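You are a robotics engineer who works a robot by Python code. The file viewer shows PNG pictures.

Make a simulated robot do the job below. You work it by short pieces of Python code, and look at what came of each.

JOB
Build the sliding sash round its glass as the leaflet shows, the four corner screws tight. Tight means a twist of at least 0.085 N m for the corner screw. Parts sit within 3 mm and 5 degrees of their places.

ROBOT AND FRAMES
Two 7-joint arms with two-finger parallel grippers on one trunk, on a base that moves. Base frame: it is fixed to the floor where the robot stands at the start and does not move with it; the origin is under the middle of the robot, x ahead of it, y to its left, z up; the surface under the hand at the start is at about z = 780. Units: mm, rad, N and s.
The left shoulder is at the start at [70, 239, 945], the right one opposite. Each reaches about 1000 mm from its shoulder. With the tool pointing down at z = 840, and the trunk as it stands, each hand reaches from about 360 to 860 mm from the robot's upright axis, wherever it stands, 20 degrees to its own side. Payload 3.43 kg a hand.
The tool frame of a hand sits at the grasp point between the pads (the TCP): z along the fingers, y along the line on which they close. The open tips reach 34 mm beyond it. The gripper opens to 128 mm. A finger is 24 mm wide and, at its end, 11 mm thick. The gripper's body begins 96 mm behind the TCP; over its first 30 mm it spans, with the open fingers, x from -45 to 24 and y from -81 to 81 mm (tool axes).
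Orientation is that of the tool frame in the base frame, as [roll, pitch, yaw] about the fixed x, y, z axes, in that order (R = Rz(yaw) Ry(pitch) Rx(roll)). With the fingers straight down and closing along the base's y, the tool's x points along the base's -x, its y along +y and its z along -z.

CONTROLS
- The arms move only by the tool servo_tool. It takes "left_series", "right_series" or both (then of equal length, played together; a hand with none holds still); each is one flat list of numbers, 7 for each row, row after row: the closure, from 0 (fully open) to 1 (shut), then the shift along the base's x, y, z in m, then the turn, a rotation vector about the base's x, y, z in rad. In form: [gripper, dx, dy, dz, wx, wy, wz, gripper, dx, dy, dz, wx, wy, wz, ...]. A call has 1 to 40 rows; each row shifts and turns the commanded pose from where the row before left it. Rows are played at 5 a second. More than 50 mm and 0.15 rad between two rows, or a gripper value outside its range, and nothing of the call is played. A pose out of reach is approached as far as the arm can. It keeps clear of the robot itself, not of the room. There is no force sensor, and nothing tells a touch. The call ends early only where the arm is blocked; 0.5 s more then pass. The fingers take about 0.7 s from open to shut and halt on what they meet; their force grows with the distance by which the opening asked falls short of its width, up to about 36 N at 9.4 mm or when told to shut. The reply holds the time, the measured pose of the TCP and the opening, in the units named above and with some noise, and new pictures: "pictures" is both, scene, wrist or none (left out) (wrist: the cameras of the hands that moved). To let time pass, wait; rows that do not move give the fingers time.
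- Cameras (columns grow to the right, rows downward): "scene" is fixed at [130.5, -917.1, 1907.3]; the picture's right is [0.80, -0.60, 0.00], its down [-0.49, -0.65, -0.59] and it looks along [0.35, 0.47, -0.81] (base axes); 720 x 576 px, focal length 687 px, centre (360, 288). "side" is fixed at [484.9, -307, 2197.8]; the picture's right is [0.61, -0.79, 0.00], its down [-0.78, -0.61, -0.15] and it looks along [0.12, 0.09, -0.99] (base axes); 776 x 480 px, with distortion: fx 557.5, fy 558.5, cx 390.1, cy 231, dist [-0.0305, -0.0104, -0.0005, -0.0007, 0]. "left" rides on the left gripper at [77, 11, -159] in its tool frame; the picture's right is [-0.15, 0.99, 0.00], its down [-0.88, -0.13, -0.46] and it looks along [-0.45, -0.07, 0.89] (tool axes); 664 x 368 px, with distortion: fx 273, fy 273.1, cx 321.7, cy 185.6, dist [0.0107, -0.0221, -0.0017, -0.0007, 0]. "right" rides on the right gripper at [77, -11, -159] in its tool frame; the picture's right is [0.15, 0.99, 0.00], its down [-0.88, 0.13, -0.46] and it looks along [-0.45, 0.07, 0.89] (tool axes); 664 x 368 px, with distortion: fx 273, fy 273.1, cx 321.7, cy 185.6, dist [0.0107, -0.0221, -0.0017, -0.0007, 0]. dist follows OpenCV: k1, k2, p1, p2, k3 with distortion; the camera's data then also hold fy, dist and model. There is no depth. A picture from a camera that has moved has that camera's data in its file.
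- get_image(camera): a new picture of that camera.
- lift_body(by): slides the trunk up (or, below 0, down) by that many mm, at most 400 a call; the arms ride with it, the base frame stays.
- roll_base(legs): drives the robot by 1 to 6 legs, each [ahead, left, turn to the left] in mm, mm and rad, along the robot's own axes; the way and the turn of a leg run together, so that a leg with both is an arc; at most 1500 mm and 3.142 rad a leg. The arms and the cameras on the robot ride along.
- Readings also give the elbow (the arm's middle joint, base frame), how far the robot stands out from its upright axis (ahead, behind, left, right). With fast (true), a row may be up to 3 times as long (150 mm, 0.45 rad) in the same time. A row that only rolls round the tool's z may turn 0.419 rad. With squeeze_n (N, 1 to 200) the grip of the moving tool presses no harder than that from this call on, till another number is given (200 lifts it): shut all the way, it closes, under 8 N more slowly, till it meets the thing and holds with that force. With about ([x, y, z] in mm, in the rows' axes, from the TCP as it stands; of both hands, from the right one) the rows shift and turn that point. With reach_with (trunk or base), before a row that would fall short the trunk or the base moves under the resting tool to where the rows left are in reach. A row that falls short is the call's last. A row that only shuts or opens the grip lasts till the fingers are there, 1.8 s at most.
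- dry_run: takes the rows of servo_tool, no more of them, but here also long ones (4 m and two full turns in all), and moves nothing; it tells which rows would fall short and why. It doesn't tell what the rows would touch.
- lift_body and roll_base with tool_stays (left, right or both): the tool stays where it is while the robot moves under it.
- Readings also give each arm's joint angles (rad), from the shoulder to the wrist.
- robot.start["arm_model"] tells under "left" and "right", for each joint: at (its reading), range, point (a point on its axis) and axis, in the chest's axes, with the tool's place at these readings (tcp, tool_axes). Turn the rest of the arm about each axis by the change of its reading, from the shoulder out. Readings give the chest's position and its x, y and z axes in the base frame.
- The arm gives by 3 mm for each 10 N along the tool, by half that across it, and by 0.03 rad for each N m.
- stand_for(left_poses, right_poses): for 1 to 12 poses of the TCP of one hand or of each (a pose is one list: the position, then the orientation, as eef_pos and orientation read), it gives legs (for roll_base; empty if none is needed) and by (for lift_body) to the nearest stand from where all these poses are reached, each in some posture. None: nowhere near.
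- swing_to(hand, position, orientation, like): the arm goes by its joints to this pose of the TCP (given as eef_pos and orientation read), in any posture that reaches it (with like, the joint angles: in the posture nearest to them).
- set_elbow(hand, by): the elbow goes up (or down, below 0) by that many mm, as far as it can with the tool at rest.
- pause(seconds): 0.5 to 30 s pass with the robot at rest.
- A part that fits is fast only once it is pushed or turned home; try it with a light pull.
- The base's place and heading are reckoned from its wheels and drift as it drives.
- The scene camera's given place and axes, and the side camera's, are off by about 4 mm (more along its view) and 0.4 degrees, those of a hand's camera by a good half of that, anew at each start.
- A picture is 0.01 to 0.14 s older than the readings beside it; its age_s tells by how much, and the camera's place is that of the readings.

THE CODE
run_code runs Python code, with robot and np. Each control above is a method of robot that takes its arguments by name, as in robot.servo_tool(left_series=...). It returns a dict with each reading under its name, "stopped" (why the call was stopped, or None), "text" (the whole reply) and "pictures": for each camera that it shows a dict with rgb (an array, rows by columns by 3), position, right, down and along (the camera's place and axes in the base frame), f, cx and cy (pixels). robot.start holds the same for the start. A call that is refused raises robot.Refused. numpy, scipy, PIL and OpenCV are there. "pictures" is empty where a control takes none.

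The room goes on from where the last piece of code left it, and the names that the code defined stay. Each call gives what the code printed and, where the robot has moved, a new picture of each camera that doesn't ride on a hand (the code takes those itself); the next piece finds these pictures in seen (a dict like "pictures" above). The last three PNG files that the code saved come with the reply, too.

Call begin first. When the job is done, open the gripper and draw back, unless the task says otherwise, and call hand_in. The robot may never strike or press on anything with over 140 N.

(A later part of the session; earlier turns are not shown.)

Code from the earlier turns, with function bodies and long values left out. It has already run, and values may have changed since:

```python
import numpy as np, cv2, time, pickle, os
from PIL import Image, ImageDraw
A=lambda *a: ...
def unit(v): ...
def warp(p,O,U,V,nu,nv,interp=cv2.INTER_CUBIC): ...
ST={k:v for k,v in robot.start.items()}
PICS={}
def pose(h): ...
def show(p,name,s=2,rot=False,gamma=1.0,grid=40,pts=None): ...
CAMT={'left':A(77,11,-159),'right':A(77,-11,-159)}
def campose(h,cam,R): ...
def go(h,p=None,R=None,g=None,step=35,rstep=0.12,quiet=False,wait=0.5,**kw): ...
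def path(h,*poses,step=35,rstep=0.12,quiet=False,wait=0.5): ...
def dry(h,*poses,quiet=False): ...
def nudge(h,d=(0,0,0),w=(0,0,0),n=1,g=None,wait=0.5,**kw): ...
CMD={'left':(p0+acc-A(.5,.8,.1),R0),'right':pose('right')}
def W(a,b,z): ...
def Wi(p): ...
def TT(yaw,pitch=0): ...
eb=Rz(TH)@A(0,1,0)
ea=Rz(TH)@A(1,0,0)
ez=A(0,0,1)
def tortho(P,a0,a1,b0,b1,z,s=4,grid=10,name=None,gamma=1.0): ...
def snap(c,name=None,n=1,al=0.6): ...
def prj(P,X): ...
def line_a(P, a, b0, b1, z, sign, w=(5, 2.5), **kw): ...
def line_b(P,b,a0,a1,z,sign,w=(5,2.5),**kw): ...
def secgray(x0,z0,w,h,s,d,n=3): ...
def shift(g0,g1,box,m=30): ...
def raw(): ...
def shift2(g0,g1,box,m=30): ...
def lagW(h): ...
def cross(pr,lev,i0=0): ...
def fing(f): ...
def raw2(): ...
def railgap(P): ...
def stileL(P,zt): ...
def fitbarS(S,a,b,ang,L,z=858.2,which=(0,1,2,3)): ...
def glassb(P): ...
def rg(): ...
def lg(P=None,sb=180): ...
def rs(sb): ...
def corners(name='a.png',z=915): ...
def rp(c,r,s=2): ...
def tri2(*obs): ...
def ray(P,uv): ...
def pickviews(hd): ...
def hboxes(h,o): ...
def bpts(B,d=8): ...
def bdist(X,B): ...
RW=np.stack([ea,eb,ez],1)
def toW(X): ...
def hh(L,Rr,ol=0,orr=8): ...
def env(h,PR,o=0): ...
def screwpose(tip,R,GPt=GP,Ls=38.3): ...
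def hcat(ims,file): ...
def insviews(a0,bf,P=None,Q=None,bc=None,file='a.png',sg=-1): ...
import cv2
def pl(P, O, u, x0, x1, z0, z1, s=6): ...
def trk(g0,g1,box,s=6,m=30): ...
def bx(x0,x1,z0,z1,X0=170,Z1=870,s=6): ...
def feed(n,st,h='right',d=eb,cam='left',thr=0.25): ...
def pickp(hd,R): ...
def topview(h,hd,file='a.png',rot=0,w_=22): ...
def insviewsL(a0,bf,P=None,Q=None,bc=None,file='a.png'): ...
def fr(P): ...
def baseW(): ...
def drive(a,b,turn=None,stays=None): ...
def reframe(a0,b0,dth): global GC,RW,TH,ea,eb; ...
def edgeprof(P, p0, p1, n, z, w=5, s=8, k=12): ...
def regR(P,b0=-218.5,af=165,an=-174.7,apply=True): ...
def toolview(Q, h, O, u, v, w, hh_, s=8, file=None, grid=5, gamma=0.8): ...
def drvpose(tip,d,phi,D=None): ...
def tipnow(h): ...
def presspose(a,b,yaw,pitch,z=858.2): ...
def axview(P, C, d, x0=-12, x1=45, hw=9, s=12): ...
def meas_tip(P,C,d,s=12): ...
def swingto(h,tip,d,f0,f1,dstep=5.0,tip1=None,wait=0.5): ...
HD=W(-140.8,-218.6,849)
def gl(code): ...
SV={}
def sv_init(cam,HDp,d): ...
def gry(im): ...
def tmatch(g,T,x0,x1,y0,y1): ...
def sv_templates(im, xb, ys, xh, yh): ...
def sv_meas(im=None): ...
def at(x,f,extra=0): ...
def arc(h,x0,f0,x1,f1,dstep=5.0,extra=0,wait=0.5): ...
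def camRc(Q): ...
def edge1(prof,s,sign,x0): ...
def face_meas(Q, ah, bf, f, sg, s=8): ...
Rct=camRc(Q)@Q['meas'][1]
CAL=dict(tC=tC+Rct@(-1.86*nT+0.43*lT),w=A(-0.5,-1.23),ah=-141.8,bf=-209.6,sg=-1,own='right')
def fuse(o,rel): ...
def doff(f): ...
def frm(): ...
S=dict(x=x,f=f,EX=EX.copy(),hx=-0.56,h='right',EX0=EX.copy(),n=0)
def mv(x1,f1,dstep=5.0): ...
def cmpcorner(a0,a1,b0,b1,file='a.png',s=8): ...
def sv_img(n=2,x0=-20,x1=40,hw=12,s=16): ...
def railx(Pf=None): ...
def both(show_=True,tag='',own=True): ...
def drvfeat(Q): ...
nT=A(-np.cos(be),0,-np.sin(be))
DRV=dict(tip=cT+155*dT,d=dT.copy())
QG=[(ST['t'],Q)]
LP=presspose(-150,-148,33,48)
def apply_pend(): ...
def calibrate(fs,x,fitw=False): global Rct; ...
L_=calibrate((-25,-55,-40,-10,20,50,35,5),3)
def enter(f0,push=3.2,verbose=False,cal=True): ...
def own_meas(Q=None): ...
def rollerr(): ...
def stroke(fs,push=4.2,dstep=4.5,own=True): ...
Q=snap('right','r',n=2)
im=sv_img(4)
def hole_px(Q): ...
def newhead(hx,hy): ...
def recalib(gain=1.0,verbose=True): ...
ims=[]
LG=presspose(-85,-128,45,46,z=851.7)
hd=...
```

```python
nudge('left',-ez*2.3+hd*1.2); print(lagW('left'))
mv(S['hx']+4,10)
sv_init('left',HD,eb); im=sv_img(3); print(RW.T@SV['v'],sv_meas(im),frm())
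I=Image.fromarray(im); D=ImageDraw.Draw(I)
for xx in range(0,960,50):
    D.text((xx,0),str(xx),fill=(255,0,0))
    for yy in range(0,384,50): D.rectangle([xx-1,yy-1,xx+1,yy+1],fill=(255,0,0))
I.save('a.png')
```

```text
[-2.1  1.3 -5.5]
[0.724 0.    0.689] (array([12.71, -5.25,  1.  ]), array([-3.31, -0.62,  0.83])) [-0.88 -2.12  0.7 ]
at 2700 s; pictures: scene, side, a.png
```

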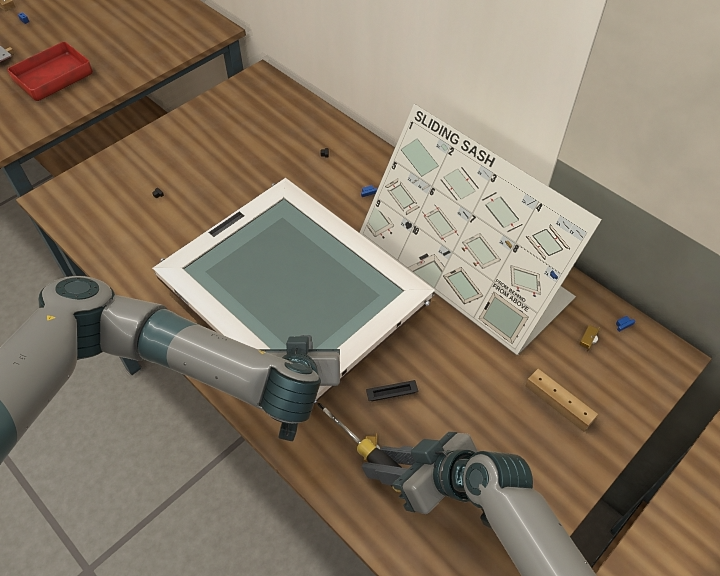

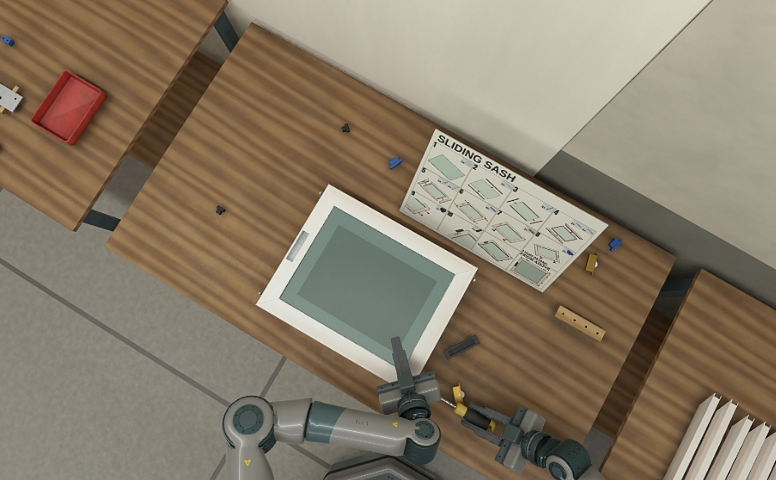

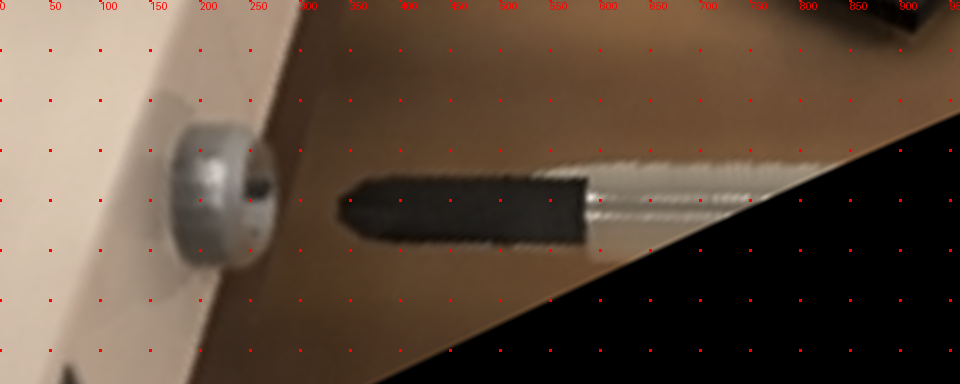

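```python
def sv_templates(im,xb,ys,xh,yh,sb=(40,60,45,30),hb=(100,-25,78,78)):
    g=gry(im); SV['Ts']=g[ys-sb[2]:ys+sb[3],xb-sb[0]:xb+sb[1]].copy(); SV['so']=(sb[0],sb[2])
    SV['Th']=g[yh-hb[2]:yh+hb[3],xh-hb[0]:xh+hb[1]].copy(); SV['ho']=(hb[0],hb[2]); SV['xlim']=760
def sv_meas(im=None):
    im=sv_img() if im is None else im; g=gry(im)
    x,y,r=tmatch(g,SV['Ts'],330,SV['xlim'],90,290); tip=A((x+SV['so'][0])/16-20-16.1,12-(y+SV['so'][1])/16,r)
    x,y,r=tmatch(g,SV['Th'],60,400,70,314); head=A((x+SV['ho'][0])/16-20,12-(y+SV['ho'][1])/16,r)
    SV['last']=im; return tip.round(2),head.round(2)
def mitre(Pf,sa,sb_,t0=14,t1=30,s=12):
    # width of the dark mitre line on the top face at corner (sa,sb), and its place across
    O=W(sa*(130+t0),sb_*(169.6+t0),858.2); u=unit(sa*ea+sb_*eb); n=unit(sa*ea-sb_*eb)
    g=(warp(Pf,O-n*7,n/s,u/s,14*s,int((t1-t0)*1.41*s)).astype(float).mean(2)/255)**2.2
    pr=g.mean(0); base=np.linspace(pr[:s].mean(),pr[-s:].mean(),len(pr)); d=1-pr/base; d[np.abs(np.arange(len(d))-d.argmax())>2.5*s]=0
    return round(d.sum()/s,2)
sv_templates(im,587,210,265,196); print(sv_meas(im),mitre(SV['Pf'],-1,-1)); CAL['vb']=0.0; SV['corner']=(-1,-1)
def both(show_=True,tag='',own=True):
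    t,hd_=sv_meas(sv_img(1)); vv=t[1]-hd_[1]-CAL['vb']
    v=(RW.T@SV['v'])[[0,2]]; o=own_meas() if own else v*vv; e=fuse(o,vv); mg=mitre(SV['Pf'],*SV['corner'])
    ex=''
    if SV.get('rail') is not None:
        rl=(railx()-SV['rail0'])*np.sign(SV['d']@eb); S['adv']=-hd_[0]-rl; ex='rail %.2f adv %.2f'%(rl,S['adv'])
    if show_: print(tag,'own',o.round(1) if own else '','v %.1f'%vv,'depth %.2f'%(t[0]-hd_[0]),'push %.1f'%(t[0]-S['x']),'head %.2f'%hd_[0],'mitre',mg,ex,'q %.2f %.2f'%(t[2],hd_[2]),hole_px(S['Q'])[:2] if own else '')
    return e,t[0]-hd_[0],hd_[0],mg
SV['rail']=None
def stroke(fs,push=4.2,dstep=4.5,own=True):
    out=[]
    for f1 in fs:
        mv(S['hx']-push,f1,dstep=dstep); e,dp,hx,gap=both(True,'%d turn %d lag %.2f'%(S['n'],f1,rollerr()),own=own); out.append((dp,gap)); S['hx']=0.5*(S['hx']+hx)
        if dp>-1.0: print('tip out'); return out,False
    S['n']+=1; return out,True
S['hx']=sv_meas(im)[1][0]
if enter(-55,verbose=True):
    stroke((-50,),push=5); stroke((-42,-34,-26,-18,-10),push=6.8)
Image.fromarray(SV['last']).save('a.png')
```

```text
(array([ 0.59, -1.12,  1.  ]), array([-3.44, -0.25,  1.  ])) 1.85
aim own [-1.6 -1. ] v -0.4 depth 1.90 push 0.5 head -3.38 mitre 1.84  q 0.90 0.99 [160.16 324.37]
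aim own [-0.4 -0.6] v 0.8 depth 1.40 push 0.4 head -3.44 mitre 1.84  q 0.89 0.99 [160.21 324.27]
10 in -55 (1) dn -0.5 own  v 0.5 depth -1.85 push 1.4 head -3.44 mitre 1.85  q 0.88 0.99 
10 turn -50 lag -0.11 own [-1.1  0.2] v 0.5 depth -3.29 push 1.5 head -3.69 mitre 1.99  q 0.88 0.99 [160.05 324.95]
11 turn -42 lag -0.12 own [-1.   0.5] v 0.3 depth -4.04 push 1.8 head -4.56 mitre 2.1  q 0.87 0.98 [159.97 325.92]
11 turn -34 lag -0.11 own [-0.8  0.2] v -1.2 depth -4.10 push 2.3 head -4.44 mitre 2.13  q 0.88 0.98 [159.64 326.31]
11 turn -26 lag 0.17 own [-0.8  0. ] v -1.1 depth -3.97 push 2.4 head -4.69 mitre 2.17  q 0.89 0.97 [159.55 326.21]
11 turn -18 lag -0.14 own [-0.8 -0.2] v -1.1 depth -4.10 push 2.6 head -4.56 mitre 2.1  q 0.92 0.97 [159.44 326.8 ]
11 turn -10 lag -0.02 own [-1.  -0.2] v -0.6 depth -4.10 push 2.2 head -5.06 mitre 2.17  q 0.91 0.96 [159.48 326.65]
at 2714 s; pictures: scene, side, a.png
```

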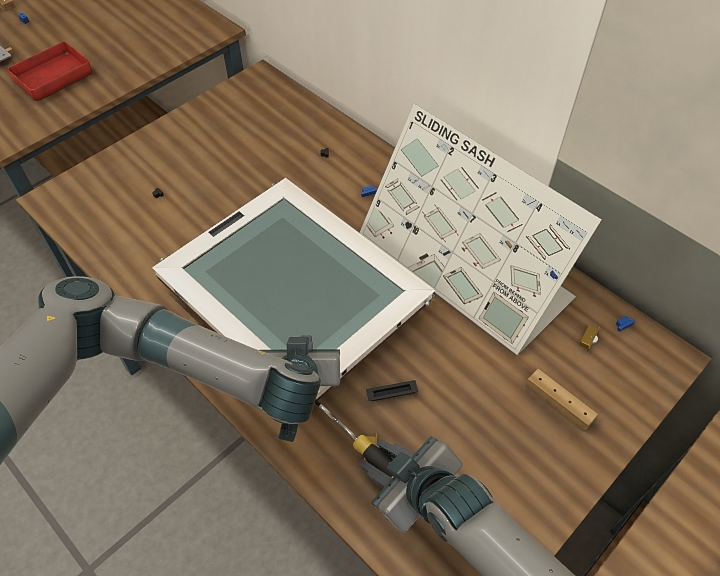

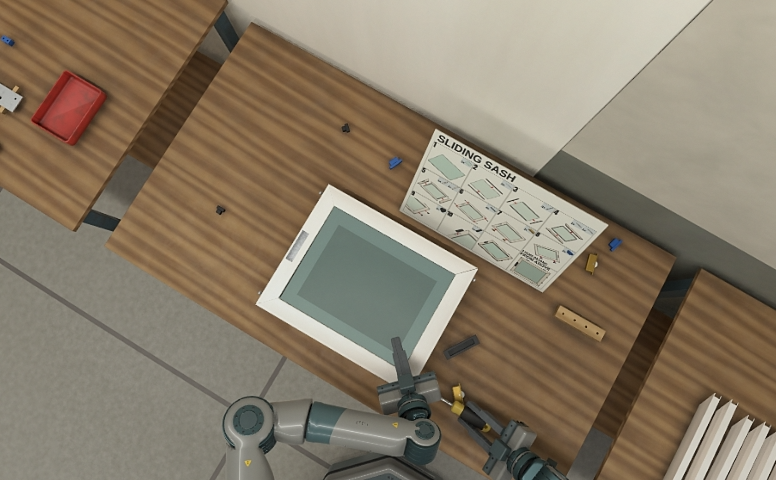

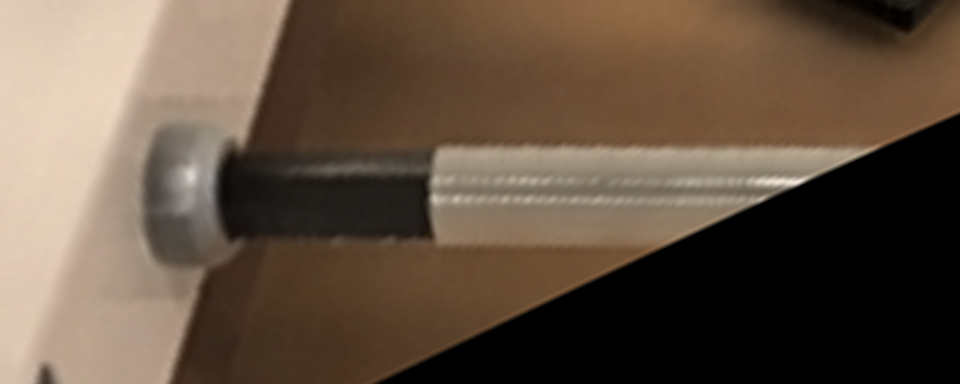

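```python
Pn=snap('left','l',n=3); Pf=dict(SV['P']); Pf['rgb']=Pn['rgb']
show(Pf,'b.png',rot=True)
hcat([tortho(P_,-185,-60,-225,-110,858.2,s=5,grid=10,gamma=1.5) for P_ in (SV['P'],Pf)],'a.png')
Sd=snap('side','s',n=3); tortho(Sd,-200,200,-240,240,858.2,s=2.5,grid=0,name='c.png');
```

```text
at 2714 s; pictures: b.png, a.png, c.png
```

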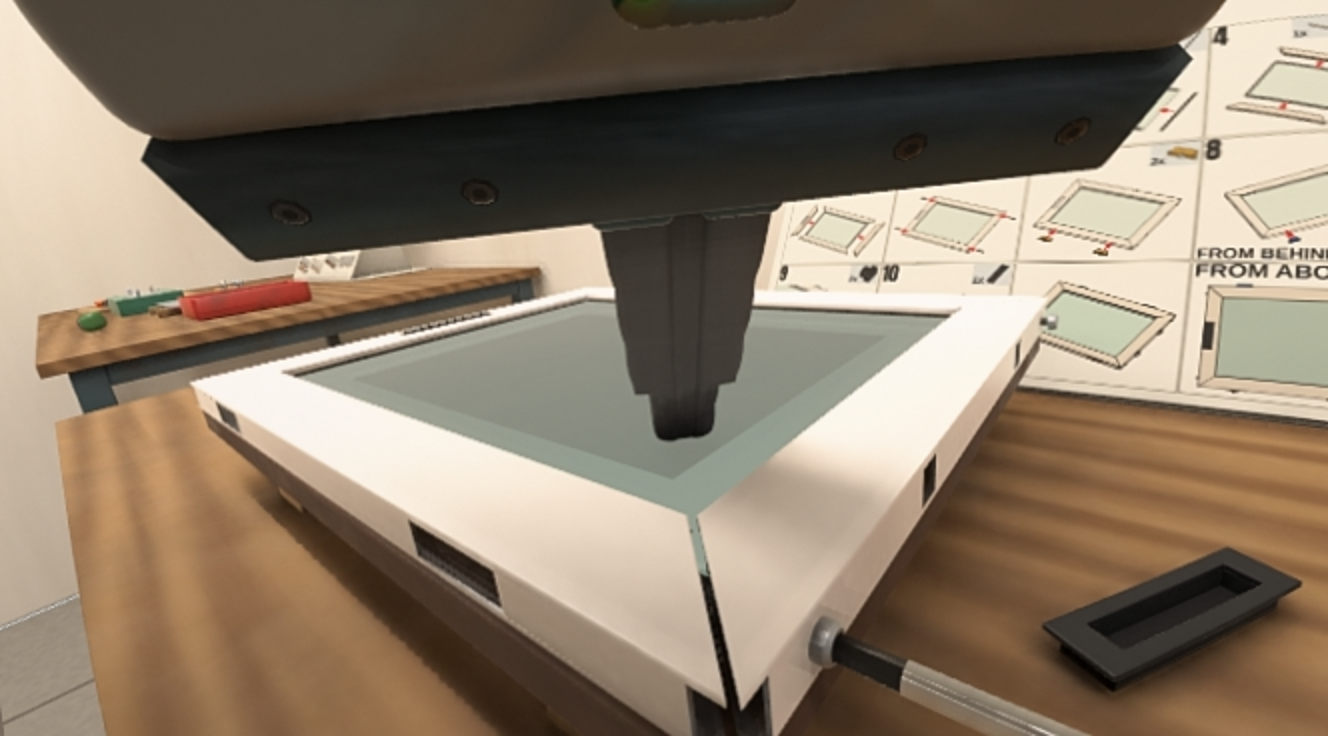

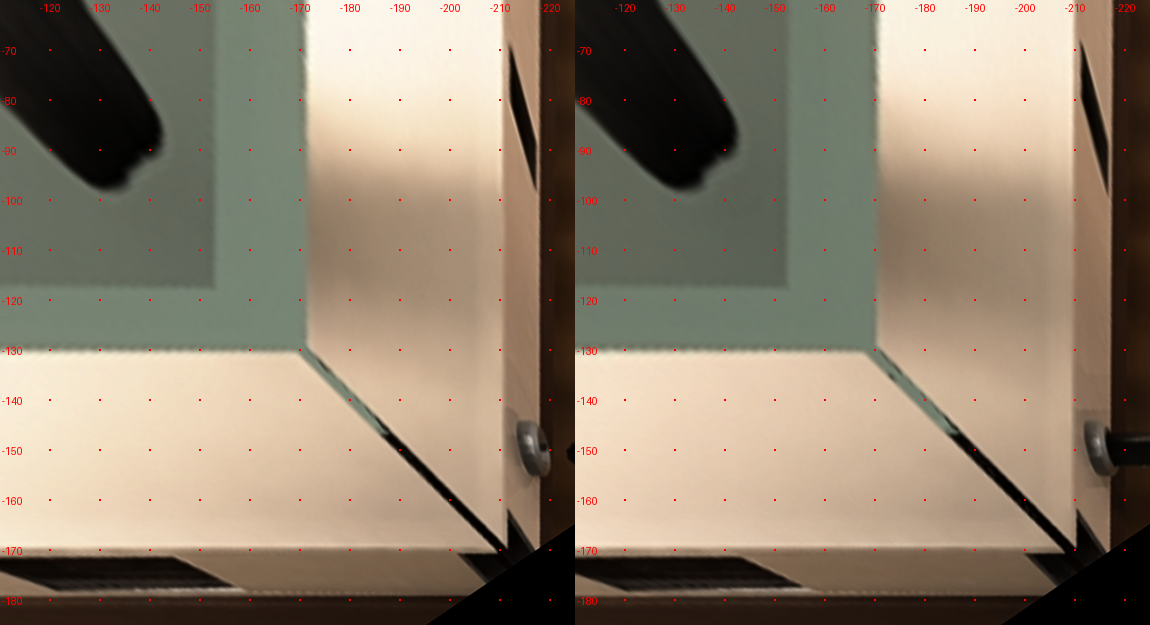

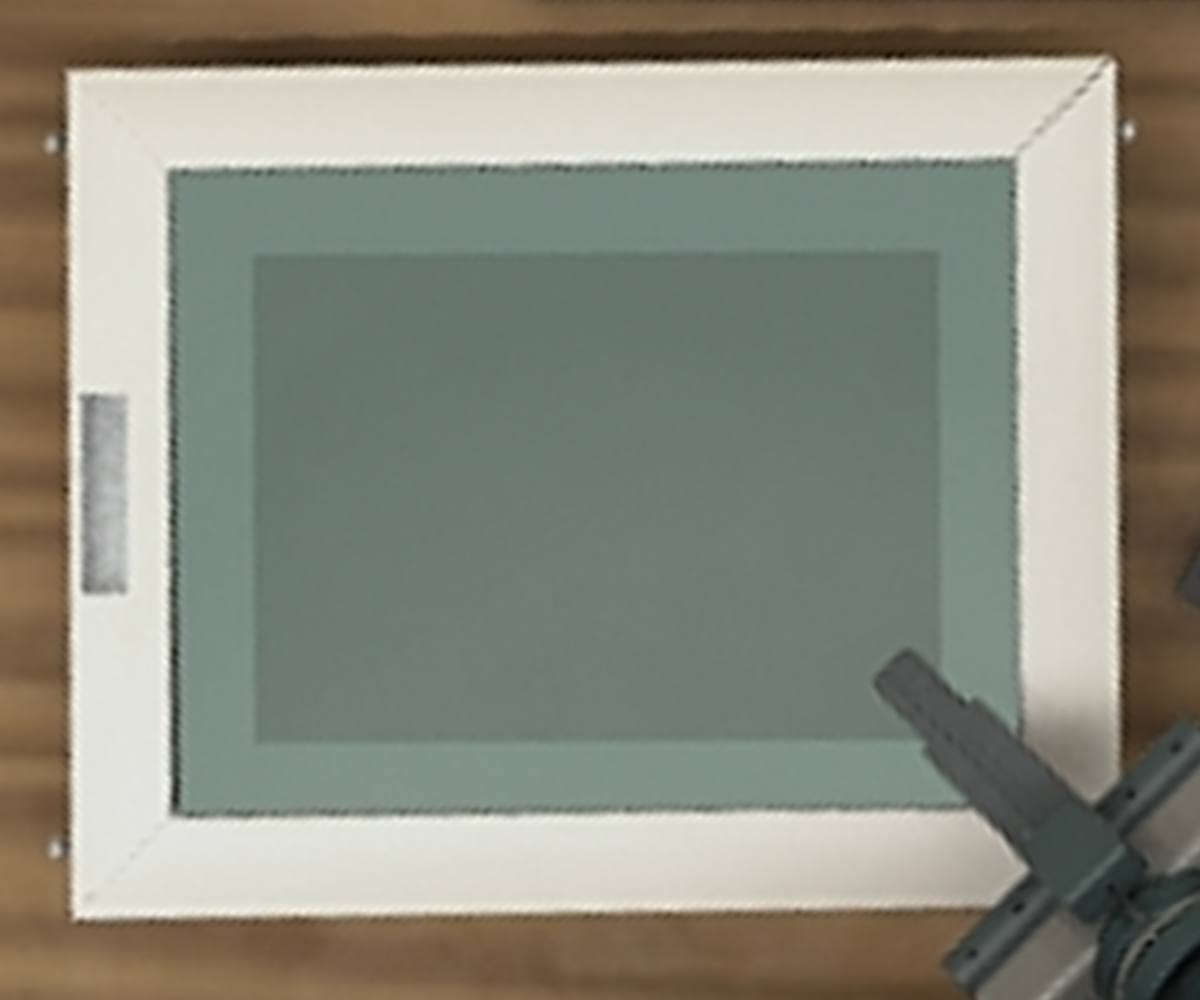

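```python
SV['rail']=(-168,-144,846); SV['railsign']=-1
def railx(Pf=None):
    Pf=Pf or SV['Pf']; s=10; a_,b0,z0=SV['rail']
    g=warp(Pf,W(a_,b0-8,z0),eb/s,ez/s,16*s,6*s).astype(float).mean(2).mean(0)
    return edge1(g,s,SV['railsign'],b0-8)[0]
print(railx(SV['P']),railx(Pf)); SV['rail0']=railx(SV['P'])
xk=S['x']
for f1 in (5,20,35,50):
    mv(xk,f1,dstep=4); both(True,'turn %d lag %.2f'%(f1,rollerr()))
Image.fromarray(SV['last']).save('a.png')
```

```text
-137.65764487198766 -136.7250434074946
turn 5 lag -0.20 own [-0.4 -0.6] v 0.1 depth -4.17 push 2.5 head -4.62 mitre 1.8 rail 0.16 adv 4.46 q 0.98 0.95 [159.31 326.83]
turn 20 lag -0.08 own [-0.2 -0.1] v 0.2 depth -4.10 push 2.5 head -4.69 mitre 1.75 rail 0.19 adv 4.50 q 0.95 0.96 [159.49 327.33]
turn 35 lag -0.10 own [-0.   0.2] v 0.2 depth -3.97 push 2.2 head -5.19 mitre 1.78 rail 0.65 adv 4.54 q 0.86 0.97 [159.59 327.63]
turn 50 lag 0.07 own [1.3 0.8] v 0.1 depth -4.03 push 2.4 head -4.88 mitre 1.65 rail 0.33 adv 4.55 q 0.87 0.97 [159.93 328.16]
at 2722 s; pictures: scene, side, a.png
```

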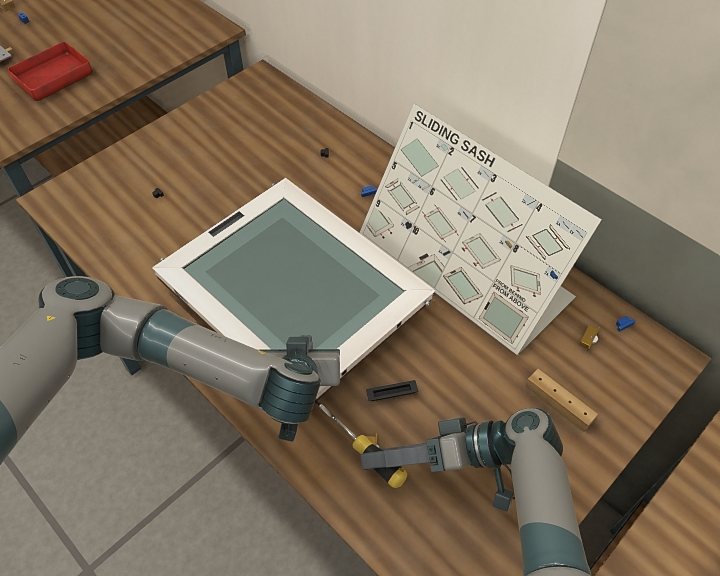

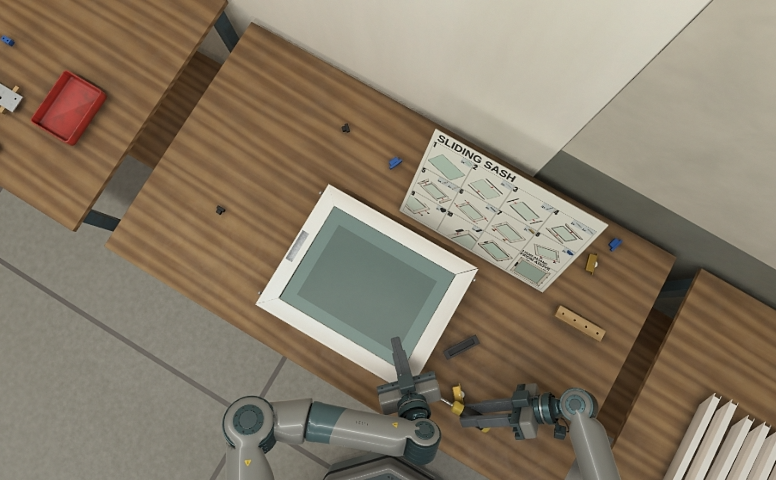

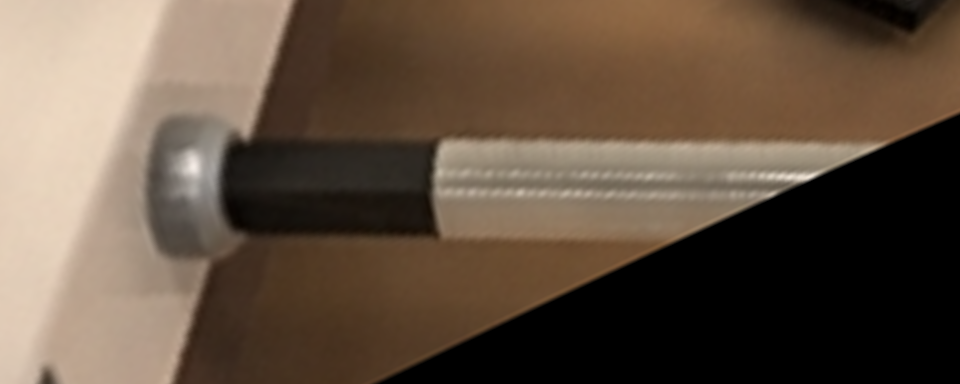

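```python
SV['rail']=(-168,-138,846); SV['rail0']=railx(SV['P']); S['hx']=-4.7
def cyc(n,f0=-52,fs=(-42,-15,15,50),push=6.6,dmin=-3.5):
    for c_ in range(n):
        if not enter(f0): return False
        for k,f1 in enumerate(fs):
            mv(S['hx']-push,f1,dstep=4.5); e,dp,hx,mg=both(True,'%d turn %d lag %.2f'%(S['n'],f1,rollerr()))
            if k==0 and dp<dmin: S['hx']=0.5*(S['hx']+hx)
            if k>0 and dp>dmin: print('tip rose'); S['n']+=1; return False
        S['n']+=1
    return True
cyc(4)
Image.fromarray(SV['last']).save('a.png')
```

```text
12 in -52 (0) dn -0.7 own  v 0.6 depth -2.61 push -0.2 head -4.62 mitre 1.66 rail 0.06 adv 4.56 q 0.88 0.97 
12 turn -42 lag -0.05 own [ 0.1 -1.1] v -1.1 depth -3.85 push 2.0 head -5.38 mitre 1.74 rail 1.23 adv 4.15 q 0.87 0.98 [158.7  325.92]
12 turn -15 lag 0.11 own [-0.3 -1.8] v -0.9 depth -4.04 push 2.2 head -5.31 mitre 1.68 rail 1.29 adv 4.02 q 0.91 0.96 [158.13 326.62]
12 turn 15 lag -0.21 own [-0.6 -0.9] v 0.1 depth -3.85 push 1.9 head -5.88 mitre 1.62 rail 1.95 adv 3.93 q 0.96 0.98 [158.46 326.95]
12 turn 50 lag 0.01 own [ 0.5 -0.3] v -1.2 depth -3.97 push 2.2 head -5.38 mitre 1.24 rail 0.67 adv 4.71 q 0.87 0.98 [158.88 328.02]
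13 in -52 (1) dn -0.6 own  v 0.6 depth -3.10 push -0.5 head -4.94 mitre 1.15 rail 0.19 adv 4.75 q 0.88 0.99 
13 turn -42 lag -0.36 own [0.  0.1] v 0.2 depth -3.92 push 1.6 head -6.06 mitre 1.32 rail 1.76 adv 4.30 q 0.87 0.97 [158.32 325.5 ]
13 turn -15 lag -0.12 own [-0.5 -0.7] v -0.8 depth -3.98 push 2.1 head -6.06 mitre 1.51 rail 2.42 adv 3.64 q 0.92 0.95 [157.81 326.28]
13 turn 15 lag 0.01 own [-0.8 -0.6] v 0.0 depth -3.79 push 1.7 head -6.62 mitre 1.42 rail 2.50 adv 4.12 q 0.95 0.98 [157.66 326.84]
13 turn 50 lag -0.14 own [-0.2 -0.5] v -1.3 depth -3.92 push 2.1 head -6.12 mitre 1.03 rail 1.59 adv 4.53 q 0.87 0.98 [157.89 327.94]
14 in -52 (1) dn -1.3 own  v 0.5 depth -3.03 push -0.5 head -5.88 mitre 1.34 rail 2.27 adv 3.61 q 0.87 0.98 
14 turn -42 lag -0.48 own [ 0.  -0.4] v -1.0 depth -3.79 push 2.2 head -6.50 mitre 1.33 rail 3.12 adv 3.38 q 0.87 0.98 [157.62 325.28]
14 turn -15 lag -0.34 own [-0.6 -1.5] v -0.8 depth -3.85 push 2.2 head -6.75 mitre 1.34 rail 3.82 adv 2.93 q 0.92 0.95 [157.01 326.12]
14 turn 15 lag -0.22 own [-1.2 -1.5] v 0.1 depth -3.78 push 2.1 head -6.88 mitre 1.18 rail 3.98 adv 2.90 q 0.95 0.96 [156.95 326.73]
14 turn 50 lag -0.09 own [-1.  -0.7] v -1.4 depth -3.85 push 2.2 head -6.69 mitre 0.72 rail 2.63 adv 4.06 q 0.87 0.97 [157.06 328.08]
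15 in -52 (2) dn -0.7 own  v 0.2 depth -2.66 push -0.4 head -6.38 mitre 1.16 rail 3.56 adv 2.82 q 0.87 0.98 
15 turn -42 lag -0.35 own [-0.4 -0.2] v -1.3 depth -3.60 push 1.9 head -7.44 mitre 1.08 rail 4.63 adv 2.81 q 0.87 0.97 [156.8  325.14]
15 turn -15 lag -0.42 own [-0.9 -0.9] v -0.7 depth -3.73 push 2.2 head -7.56 mitre 1.13 rail 5.41 adv 2.15 q 0.92 0.95 [156.4  325.94]
15 turn 15 lag -0.10 own [-1.1 -0.9] v 0.0 depth -3.73 push 2.2 head -7.62 mitre 0.89 rail 5.25 adv 2.37 q 0.96 0.96 [156.16 326.47]
15 turn 50 lag -0.44 own [-1.1 -0. ] v -1.4 depth -3.72 push 2.1 head -7.69 mitre 0.88 rail 5.18 adv 2.51 q 0.88 0.97 [156.38 327.74]
at 2794 s; pictures: scene, side, a.png
```

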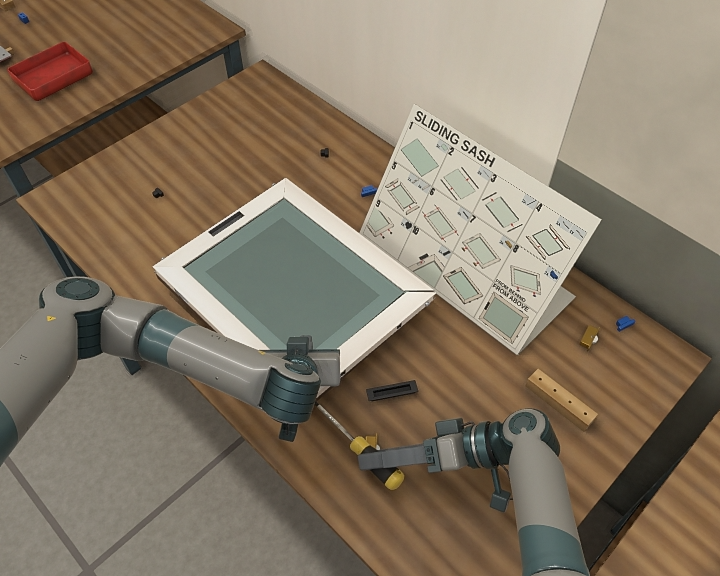

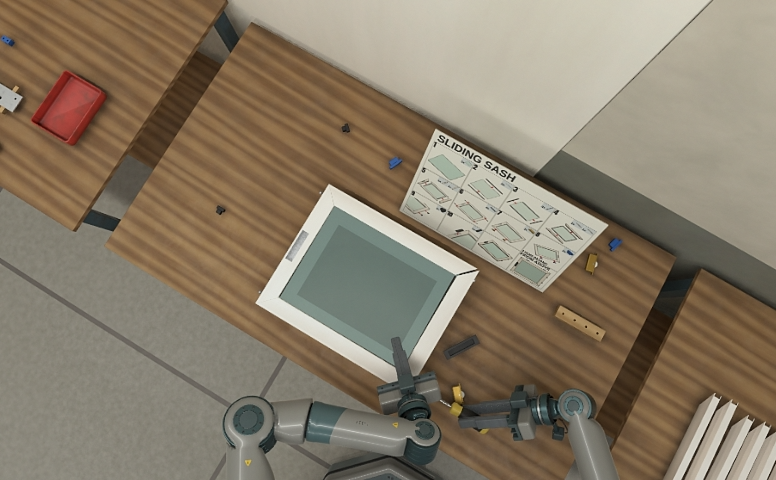

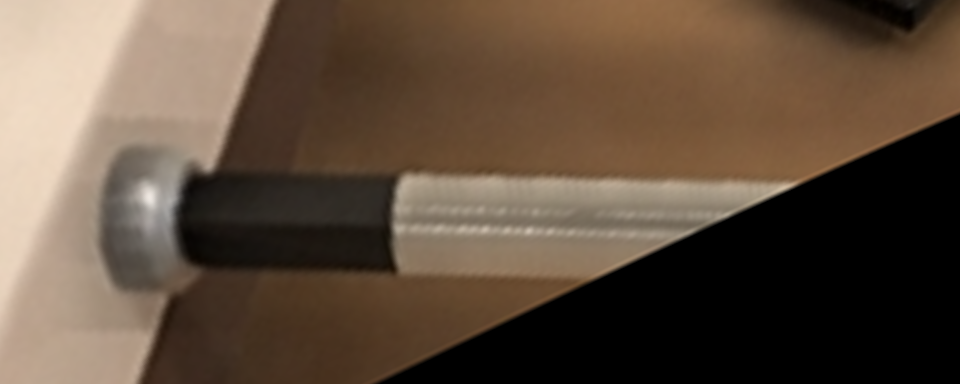

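```python
import inspect
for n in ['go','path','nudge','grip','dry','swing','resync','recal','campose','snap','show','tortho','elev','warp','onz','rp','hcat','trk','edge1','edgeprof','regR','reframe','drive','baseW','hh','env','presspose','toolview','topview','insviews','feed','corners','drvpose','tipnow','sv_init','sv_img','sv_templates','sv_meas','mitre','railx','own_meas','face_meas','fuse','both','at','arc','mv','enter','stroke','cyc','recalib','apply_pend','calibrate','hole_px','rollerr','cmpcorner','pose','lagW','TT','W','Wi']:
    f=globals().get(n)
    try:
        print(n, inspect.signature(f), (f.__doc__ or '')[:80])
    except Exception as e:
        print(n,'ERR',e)
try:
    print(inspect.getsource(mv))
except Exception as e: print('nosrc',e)
print({k:(v if np.size(v)<8 else '...') for k,v in S.items() if not isinstance(v,dict)})
print(DRV)
```

```text
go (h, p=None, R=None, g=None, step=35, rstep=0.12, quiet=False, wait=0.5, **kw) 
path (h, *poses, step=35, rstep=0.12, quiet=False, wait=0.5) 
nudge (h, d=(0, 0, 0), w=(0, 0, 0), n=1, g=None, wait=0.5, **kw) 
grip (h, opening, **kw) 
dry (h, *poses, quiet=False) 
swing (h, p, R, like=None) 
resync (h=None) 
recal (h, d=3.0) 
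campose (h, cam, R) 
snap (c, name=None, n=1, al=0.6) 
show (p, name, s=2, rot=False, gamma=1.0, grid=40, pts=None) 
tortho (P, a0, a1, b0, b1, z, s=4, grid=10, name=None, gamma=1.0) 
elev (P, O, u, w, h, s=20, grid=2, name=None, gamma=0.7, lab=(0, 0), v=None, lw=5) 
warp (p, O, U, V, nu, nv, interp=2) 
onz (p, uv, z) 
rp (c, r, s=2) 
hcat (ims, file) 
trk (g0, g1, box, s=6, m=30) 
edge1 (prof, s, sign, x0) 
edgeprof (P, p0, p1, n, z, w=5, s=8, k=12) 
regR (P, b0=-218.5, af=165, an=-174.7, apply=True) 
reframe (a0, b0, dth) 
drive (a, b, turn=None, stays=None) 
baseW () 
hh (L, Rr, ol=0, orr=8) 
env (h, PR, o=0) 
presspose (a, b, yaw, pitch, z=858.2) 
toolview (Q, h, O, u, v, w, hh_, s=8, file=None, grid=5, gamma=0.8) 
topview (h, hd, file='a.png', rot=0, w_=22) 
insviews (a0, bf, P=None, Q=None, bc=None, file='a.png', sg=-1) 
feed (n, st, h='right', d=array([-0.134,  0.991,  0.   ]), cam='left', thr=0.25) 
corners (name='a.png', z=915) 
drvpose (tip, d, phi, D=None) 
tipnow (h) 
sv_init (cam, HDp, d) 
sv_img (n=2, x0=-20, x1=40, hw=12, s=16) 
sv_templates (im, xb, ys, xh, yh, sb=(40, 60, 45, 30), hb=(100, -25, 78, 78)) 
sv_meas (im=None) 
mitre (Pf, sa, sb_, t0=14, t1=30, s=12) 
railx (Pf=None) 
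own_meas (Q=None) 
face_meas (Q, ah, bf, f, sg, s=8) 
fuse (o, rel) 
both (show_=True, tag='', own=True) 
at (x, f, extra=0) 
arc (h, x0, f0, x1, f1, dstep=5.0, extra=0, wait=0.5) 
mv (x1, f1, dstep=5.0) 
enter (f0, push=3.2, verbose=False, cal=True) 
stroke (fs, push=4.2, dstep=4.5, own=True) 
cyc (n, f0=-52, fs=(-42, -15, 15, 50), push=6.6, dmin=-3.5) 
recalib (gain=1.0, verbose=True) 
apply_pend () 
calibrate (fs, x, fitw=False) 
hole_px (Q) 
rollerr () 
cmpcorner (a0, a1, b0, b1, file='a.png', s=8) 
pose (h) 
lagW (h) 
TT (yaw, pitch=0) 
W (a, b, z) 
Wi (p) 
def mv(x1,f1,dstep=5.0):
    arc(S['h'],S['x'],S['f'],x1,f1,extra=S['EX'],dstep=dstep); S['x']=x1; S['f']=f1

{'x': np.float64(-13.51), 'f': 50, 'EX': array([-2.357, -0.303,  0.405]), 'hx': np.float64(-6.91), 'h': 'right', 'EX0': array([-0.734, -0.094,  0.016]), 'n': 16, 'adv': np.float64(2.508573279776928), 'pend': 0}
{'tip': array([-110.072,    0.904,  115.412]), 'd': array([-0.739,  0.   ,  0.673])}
at 2794 s; pictures: none, as the robot has not moved
```

```python
mv(S['hx']+3,50); mv(S['hx']+12,20); 
path('right',at(40,0),quiet=True); S['x']=40;S['f']=0
p,R=CMD['left']; print(Wi(p))
go('left',p+A(0,0,40),R,quiet=True)
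cp=campose('left',W(0,-120,1160),TT(-90,-5)); print(Wi(cp[0]),hh(cp,CMD['right'],0,32)); print(dry('left',cp))
```

```text
[ -95.178 -138.178  877.55 ]
[ -11.    -182.849  994.894] 244.5
7 rows: every row is in reach
True
at 2802 s; pictures: scene, side
```

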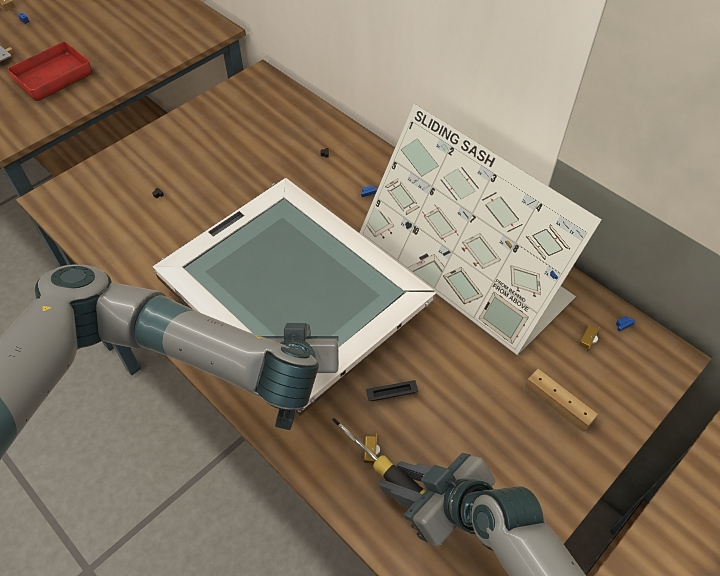

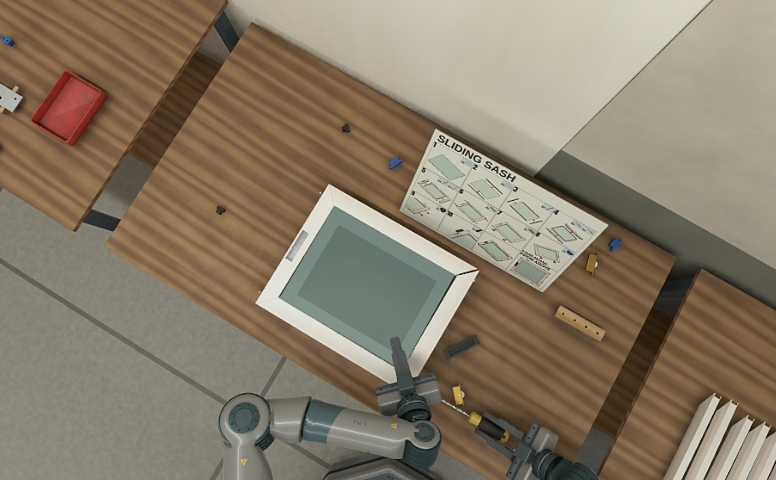

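```python
path('left',cp,quiet=True); P=snap('left',None,3); PICS['ov1']=P
tortho(P,-200,200,-240,240,858.2,s=2.5,grid=20,name='a.png',gamma=1.3)
Image.fromarray(P['rgb']).resize((1328,736),Image.BICUBIC).save('b.png')
```

```text
at 2807 s; pictures: scene, side, a.png, b.png
```

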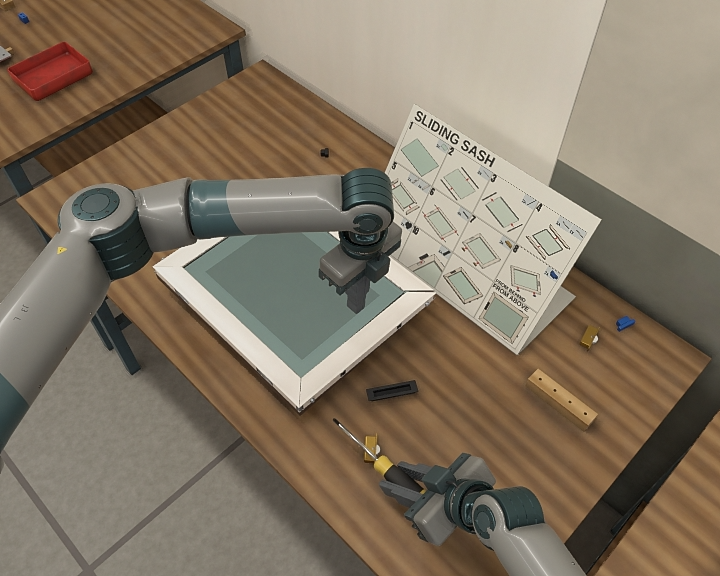

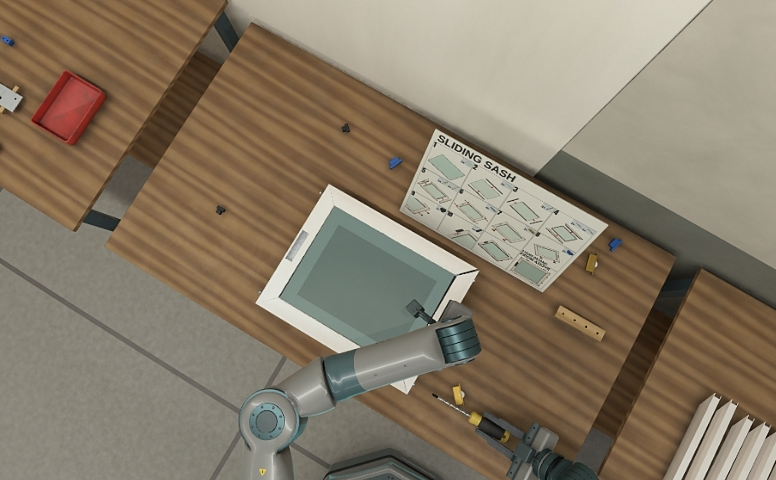

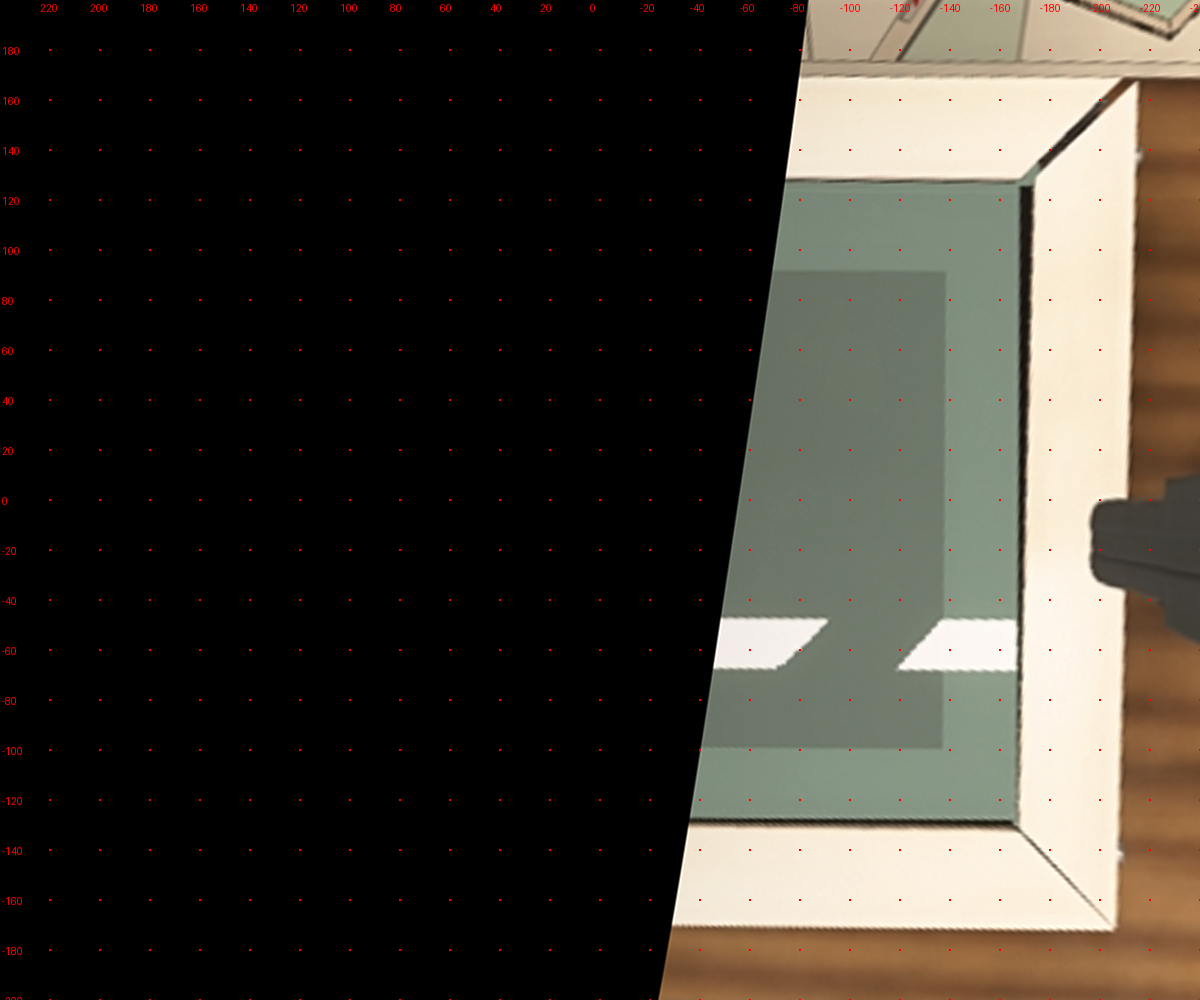

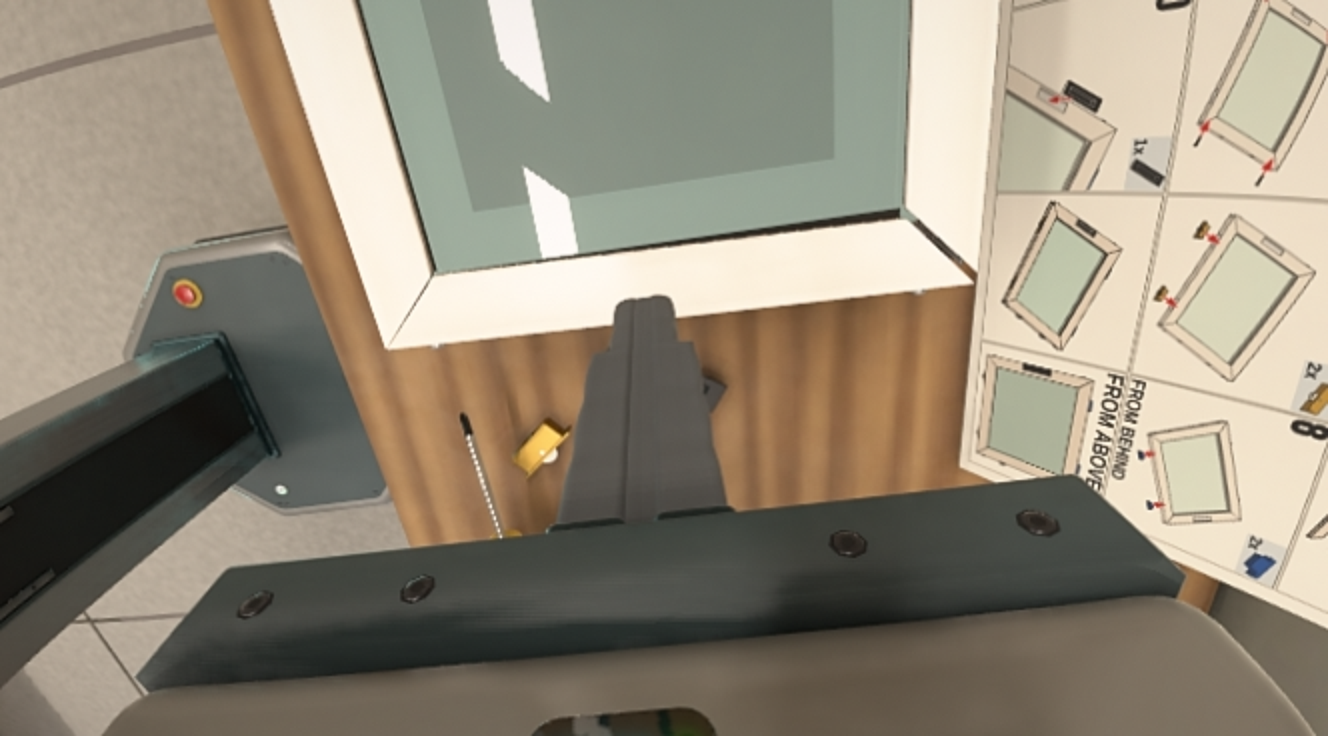

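```python
cp2=campose('left',W(-130,20,1200),TT(0,-12)); print(Wi(cp2[0])); 
if dry('left',cp2):
    path('left',cp2,quiet=True); P=snap('left',None,3); PICS['ov2']=P
    tortho(P,-200,200,-240,240,858.2,s=2.5,grid=20,name='a.png',gamma=1.3)
    Image.fromarray(P['rgb']).resize((1328,736),Image.BICUBIC).save('b.png')
```

```text
[ -87.741    9.    1028.465]
4 rows: every row is in reach
at 2811 s; pictures: scene, side, a.png, b.png
```

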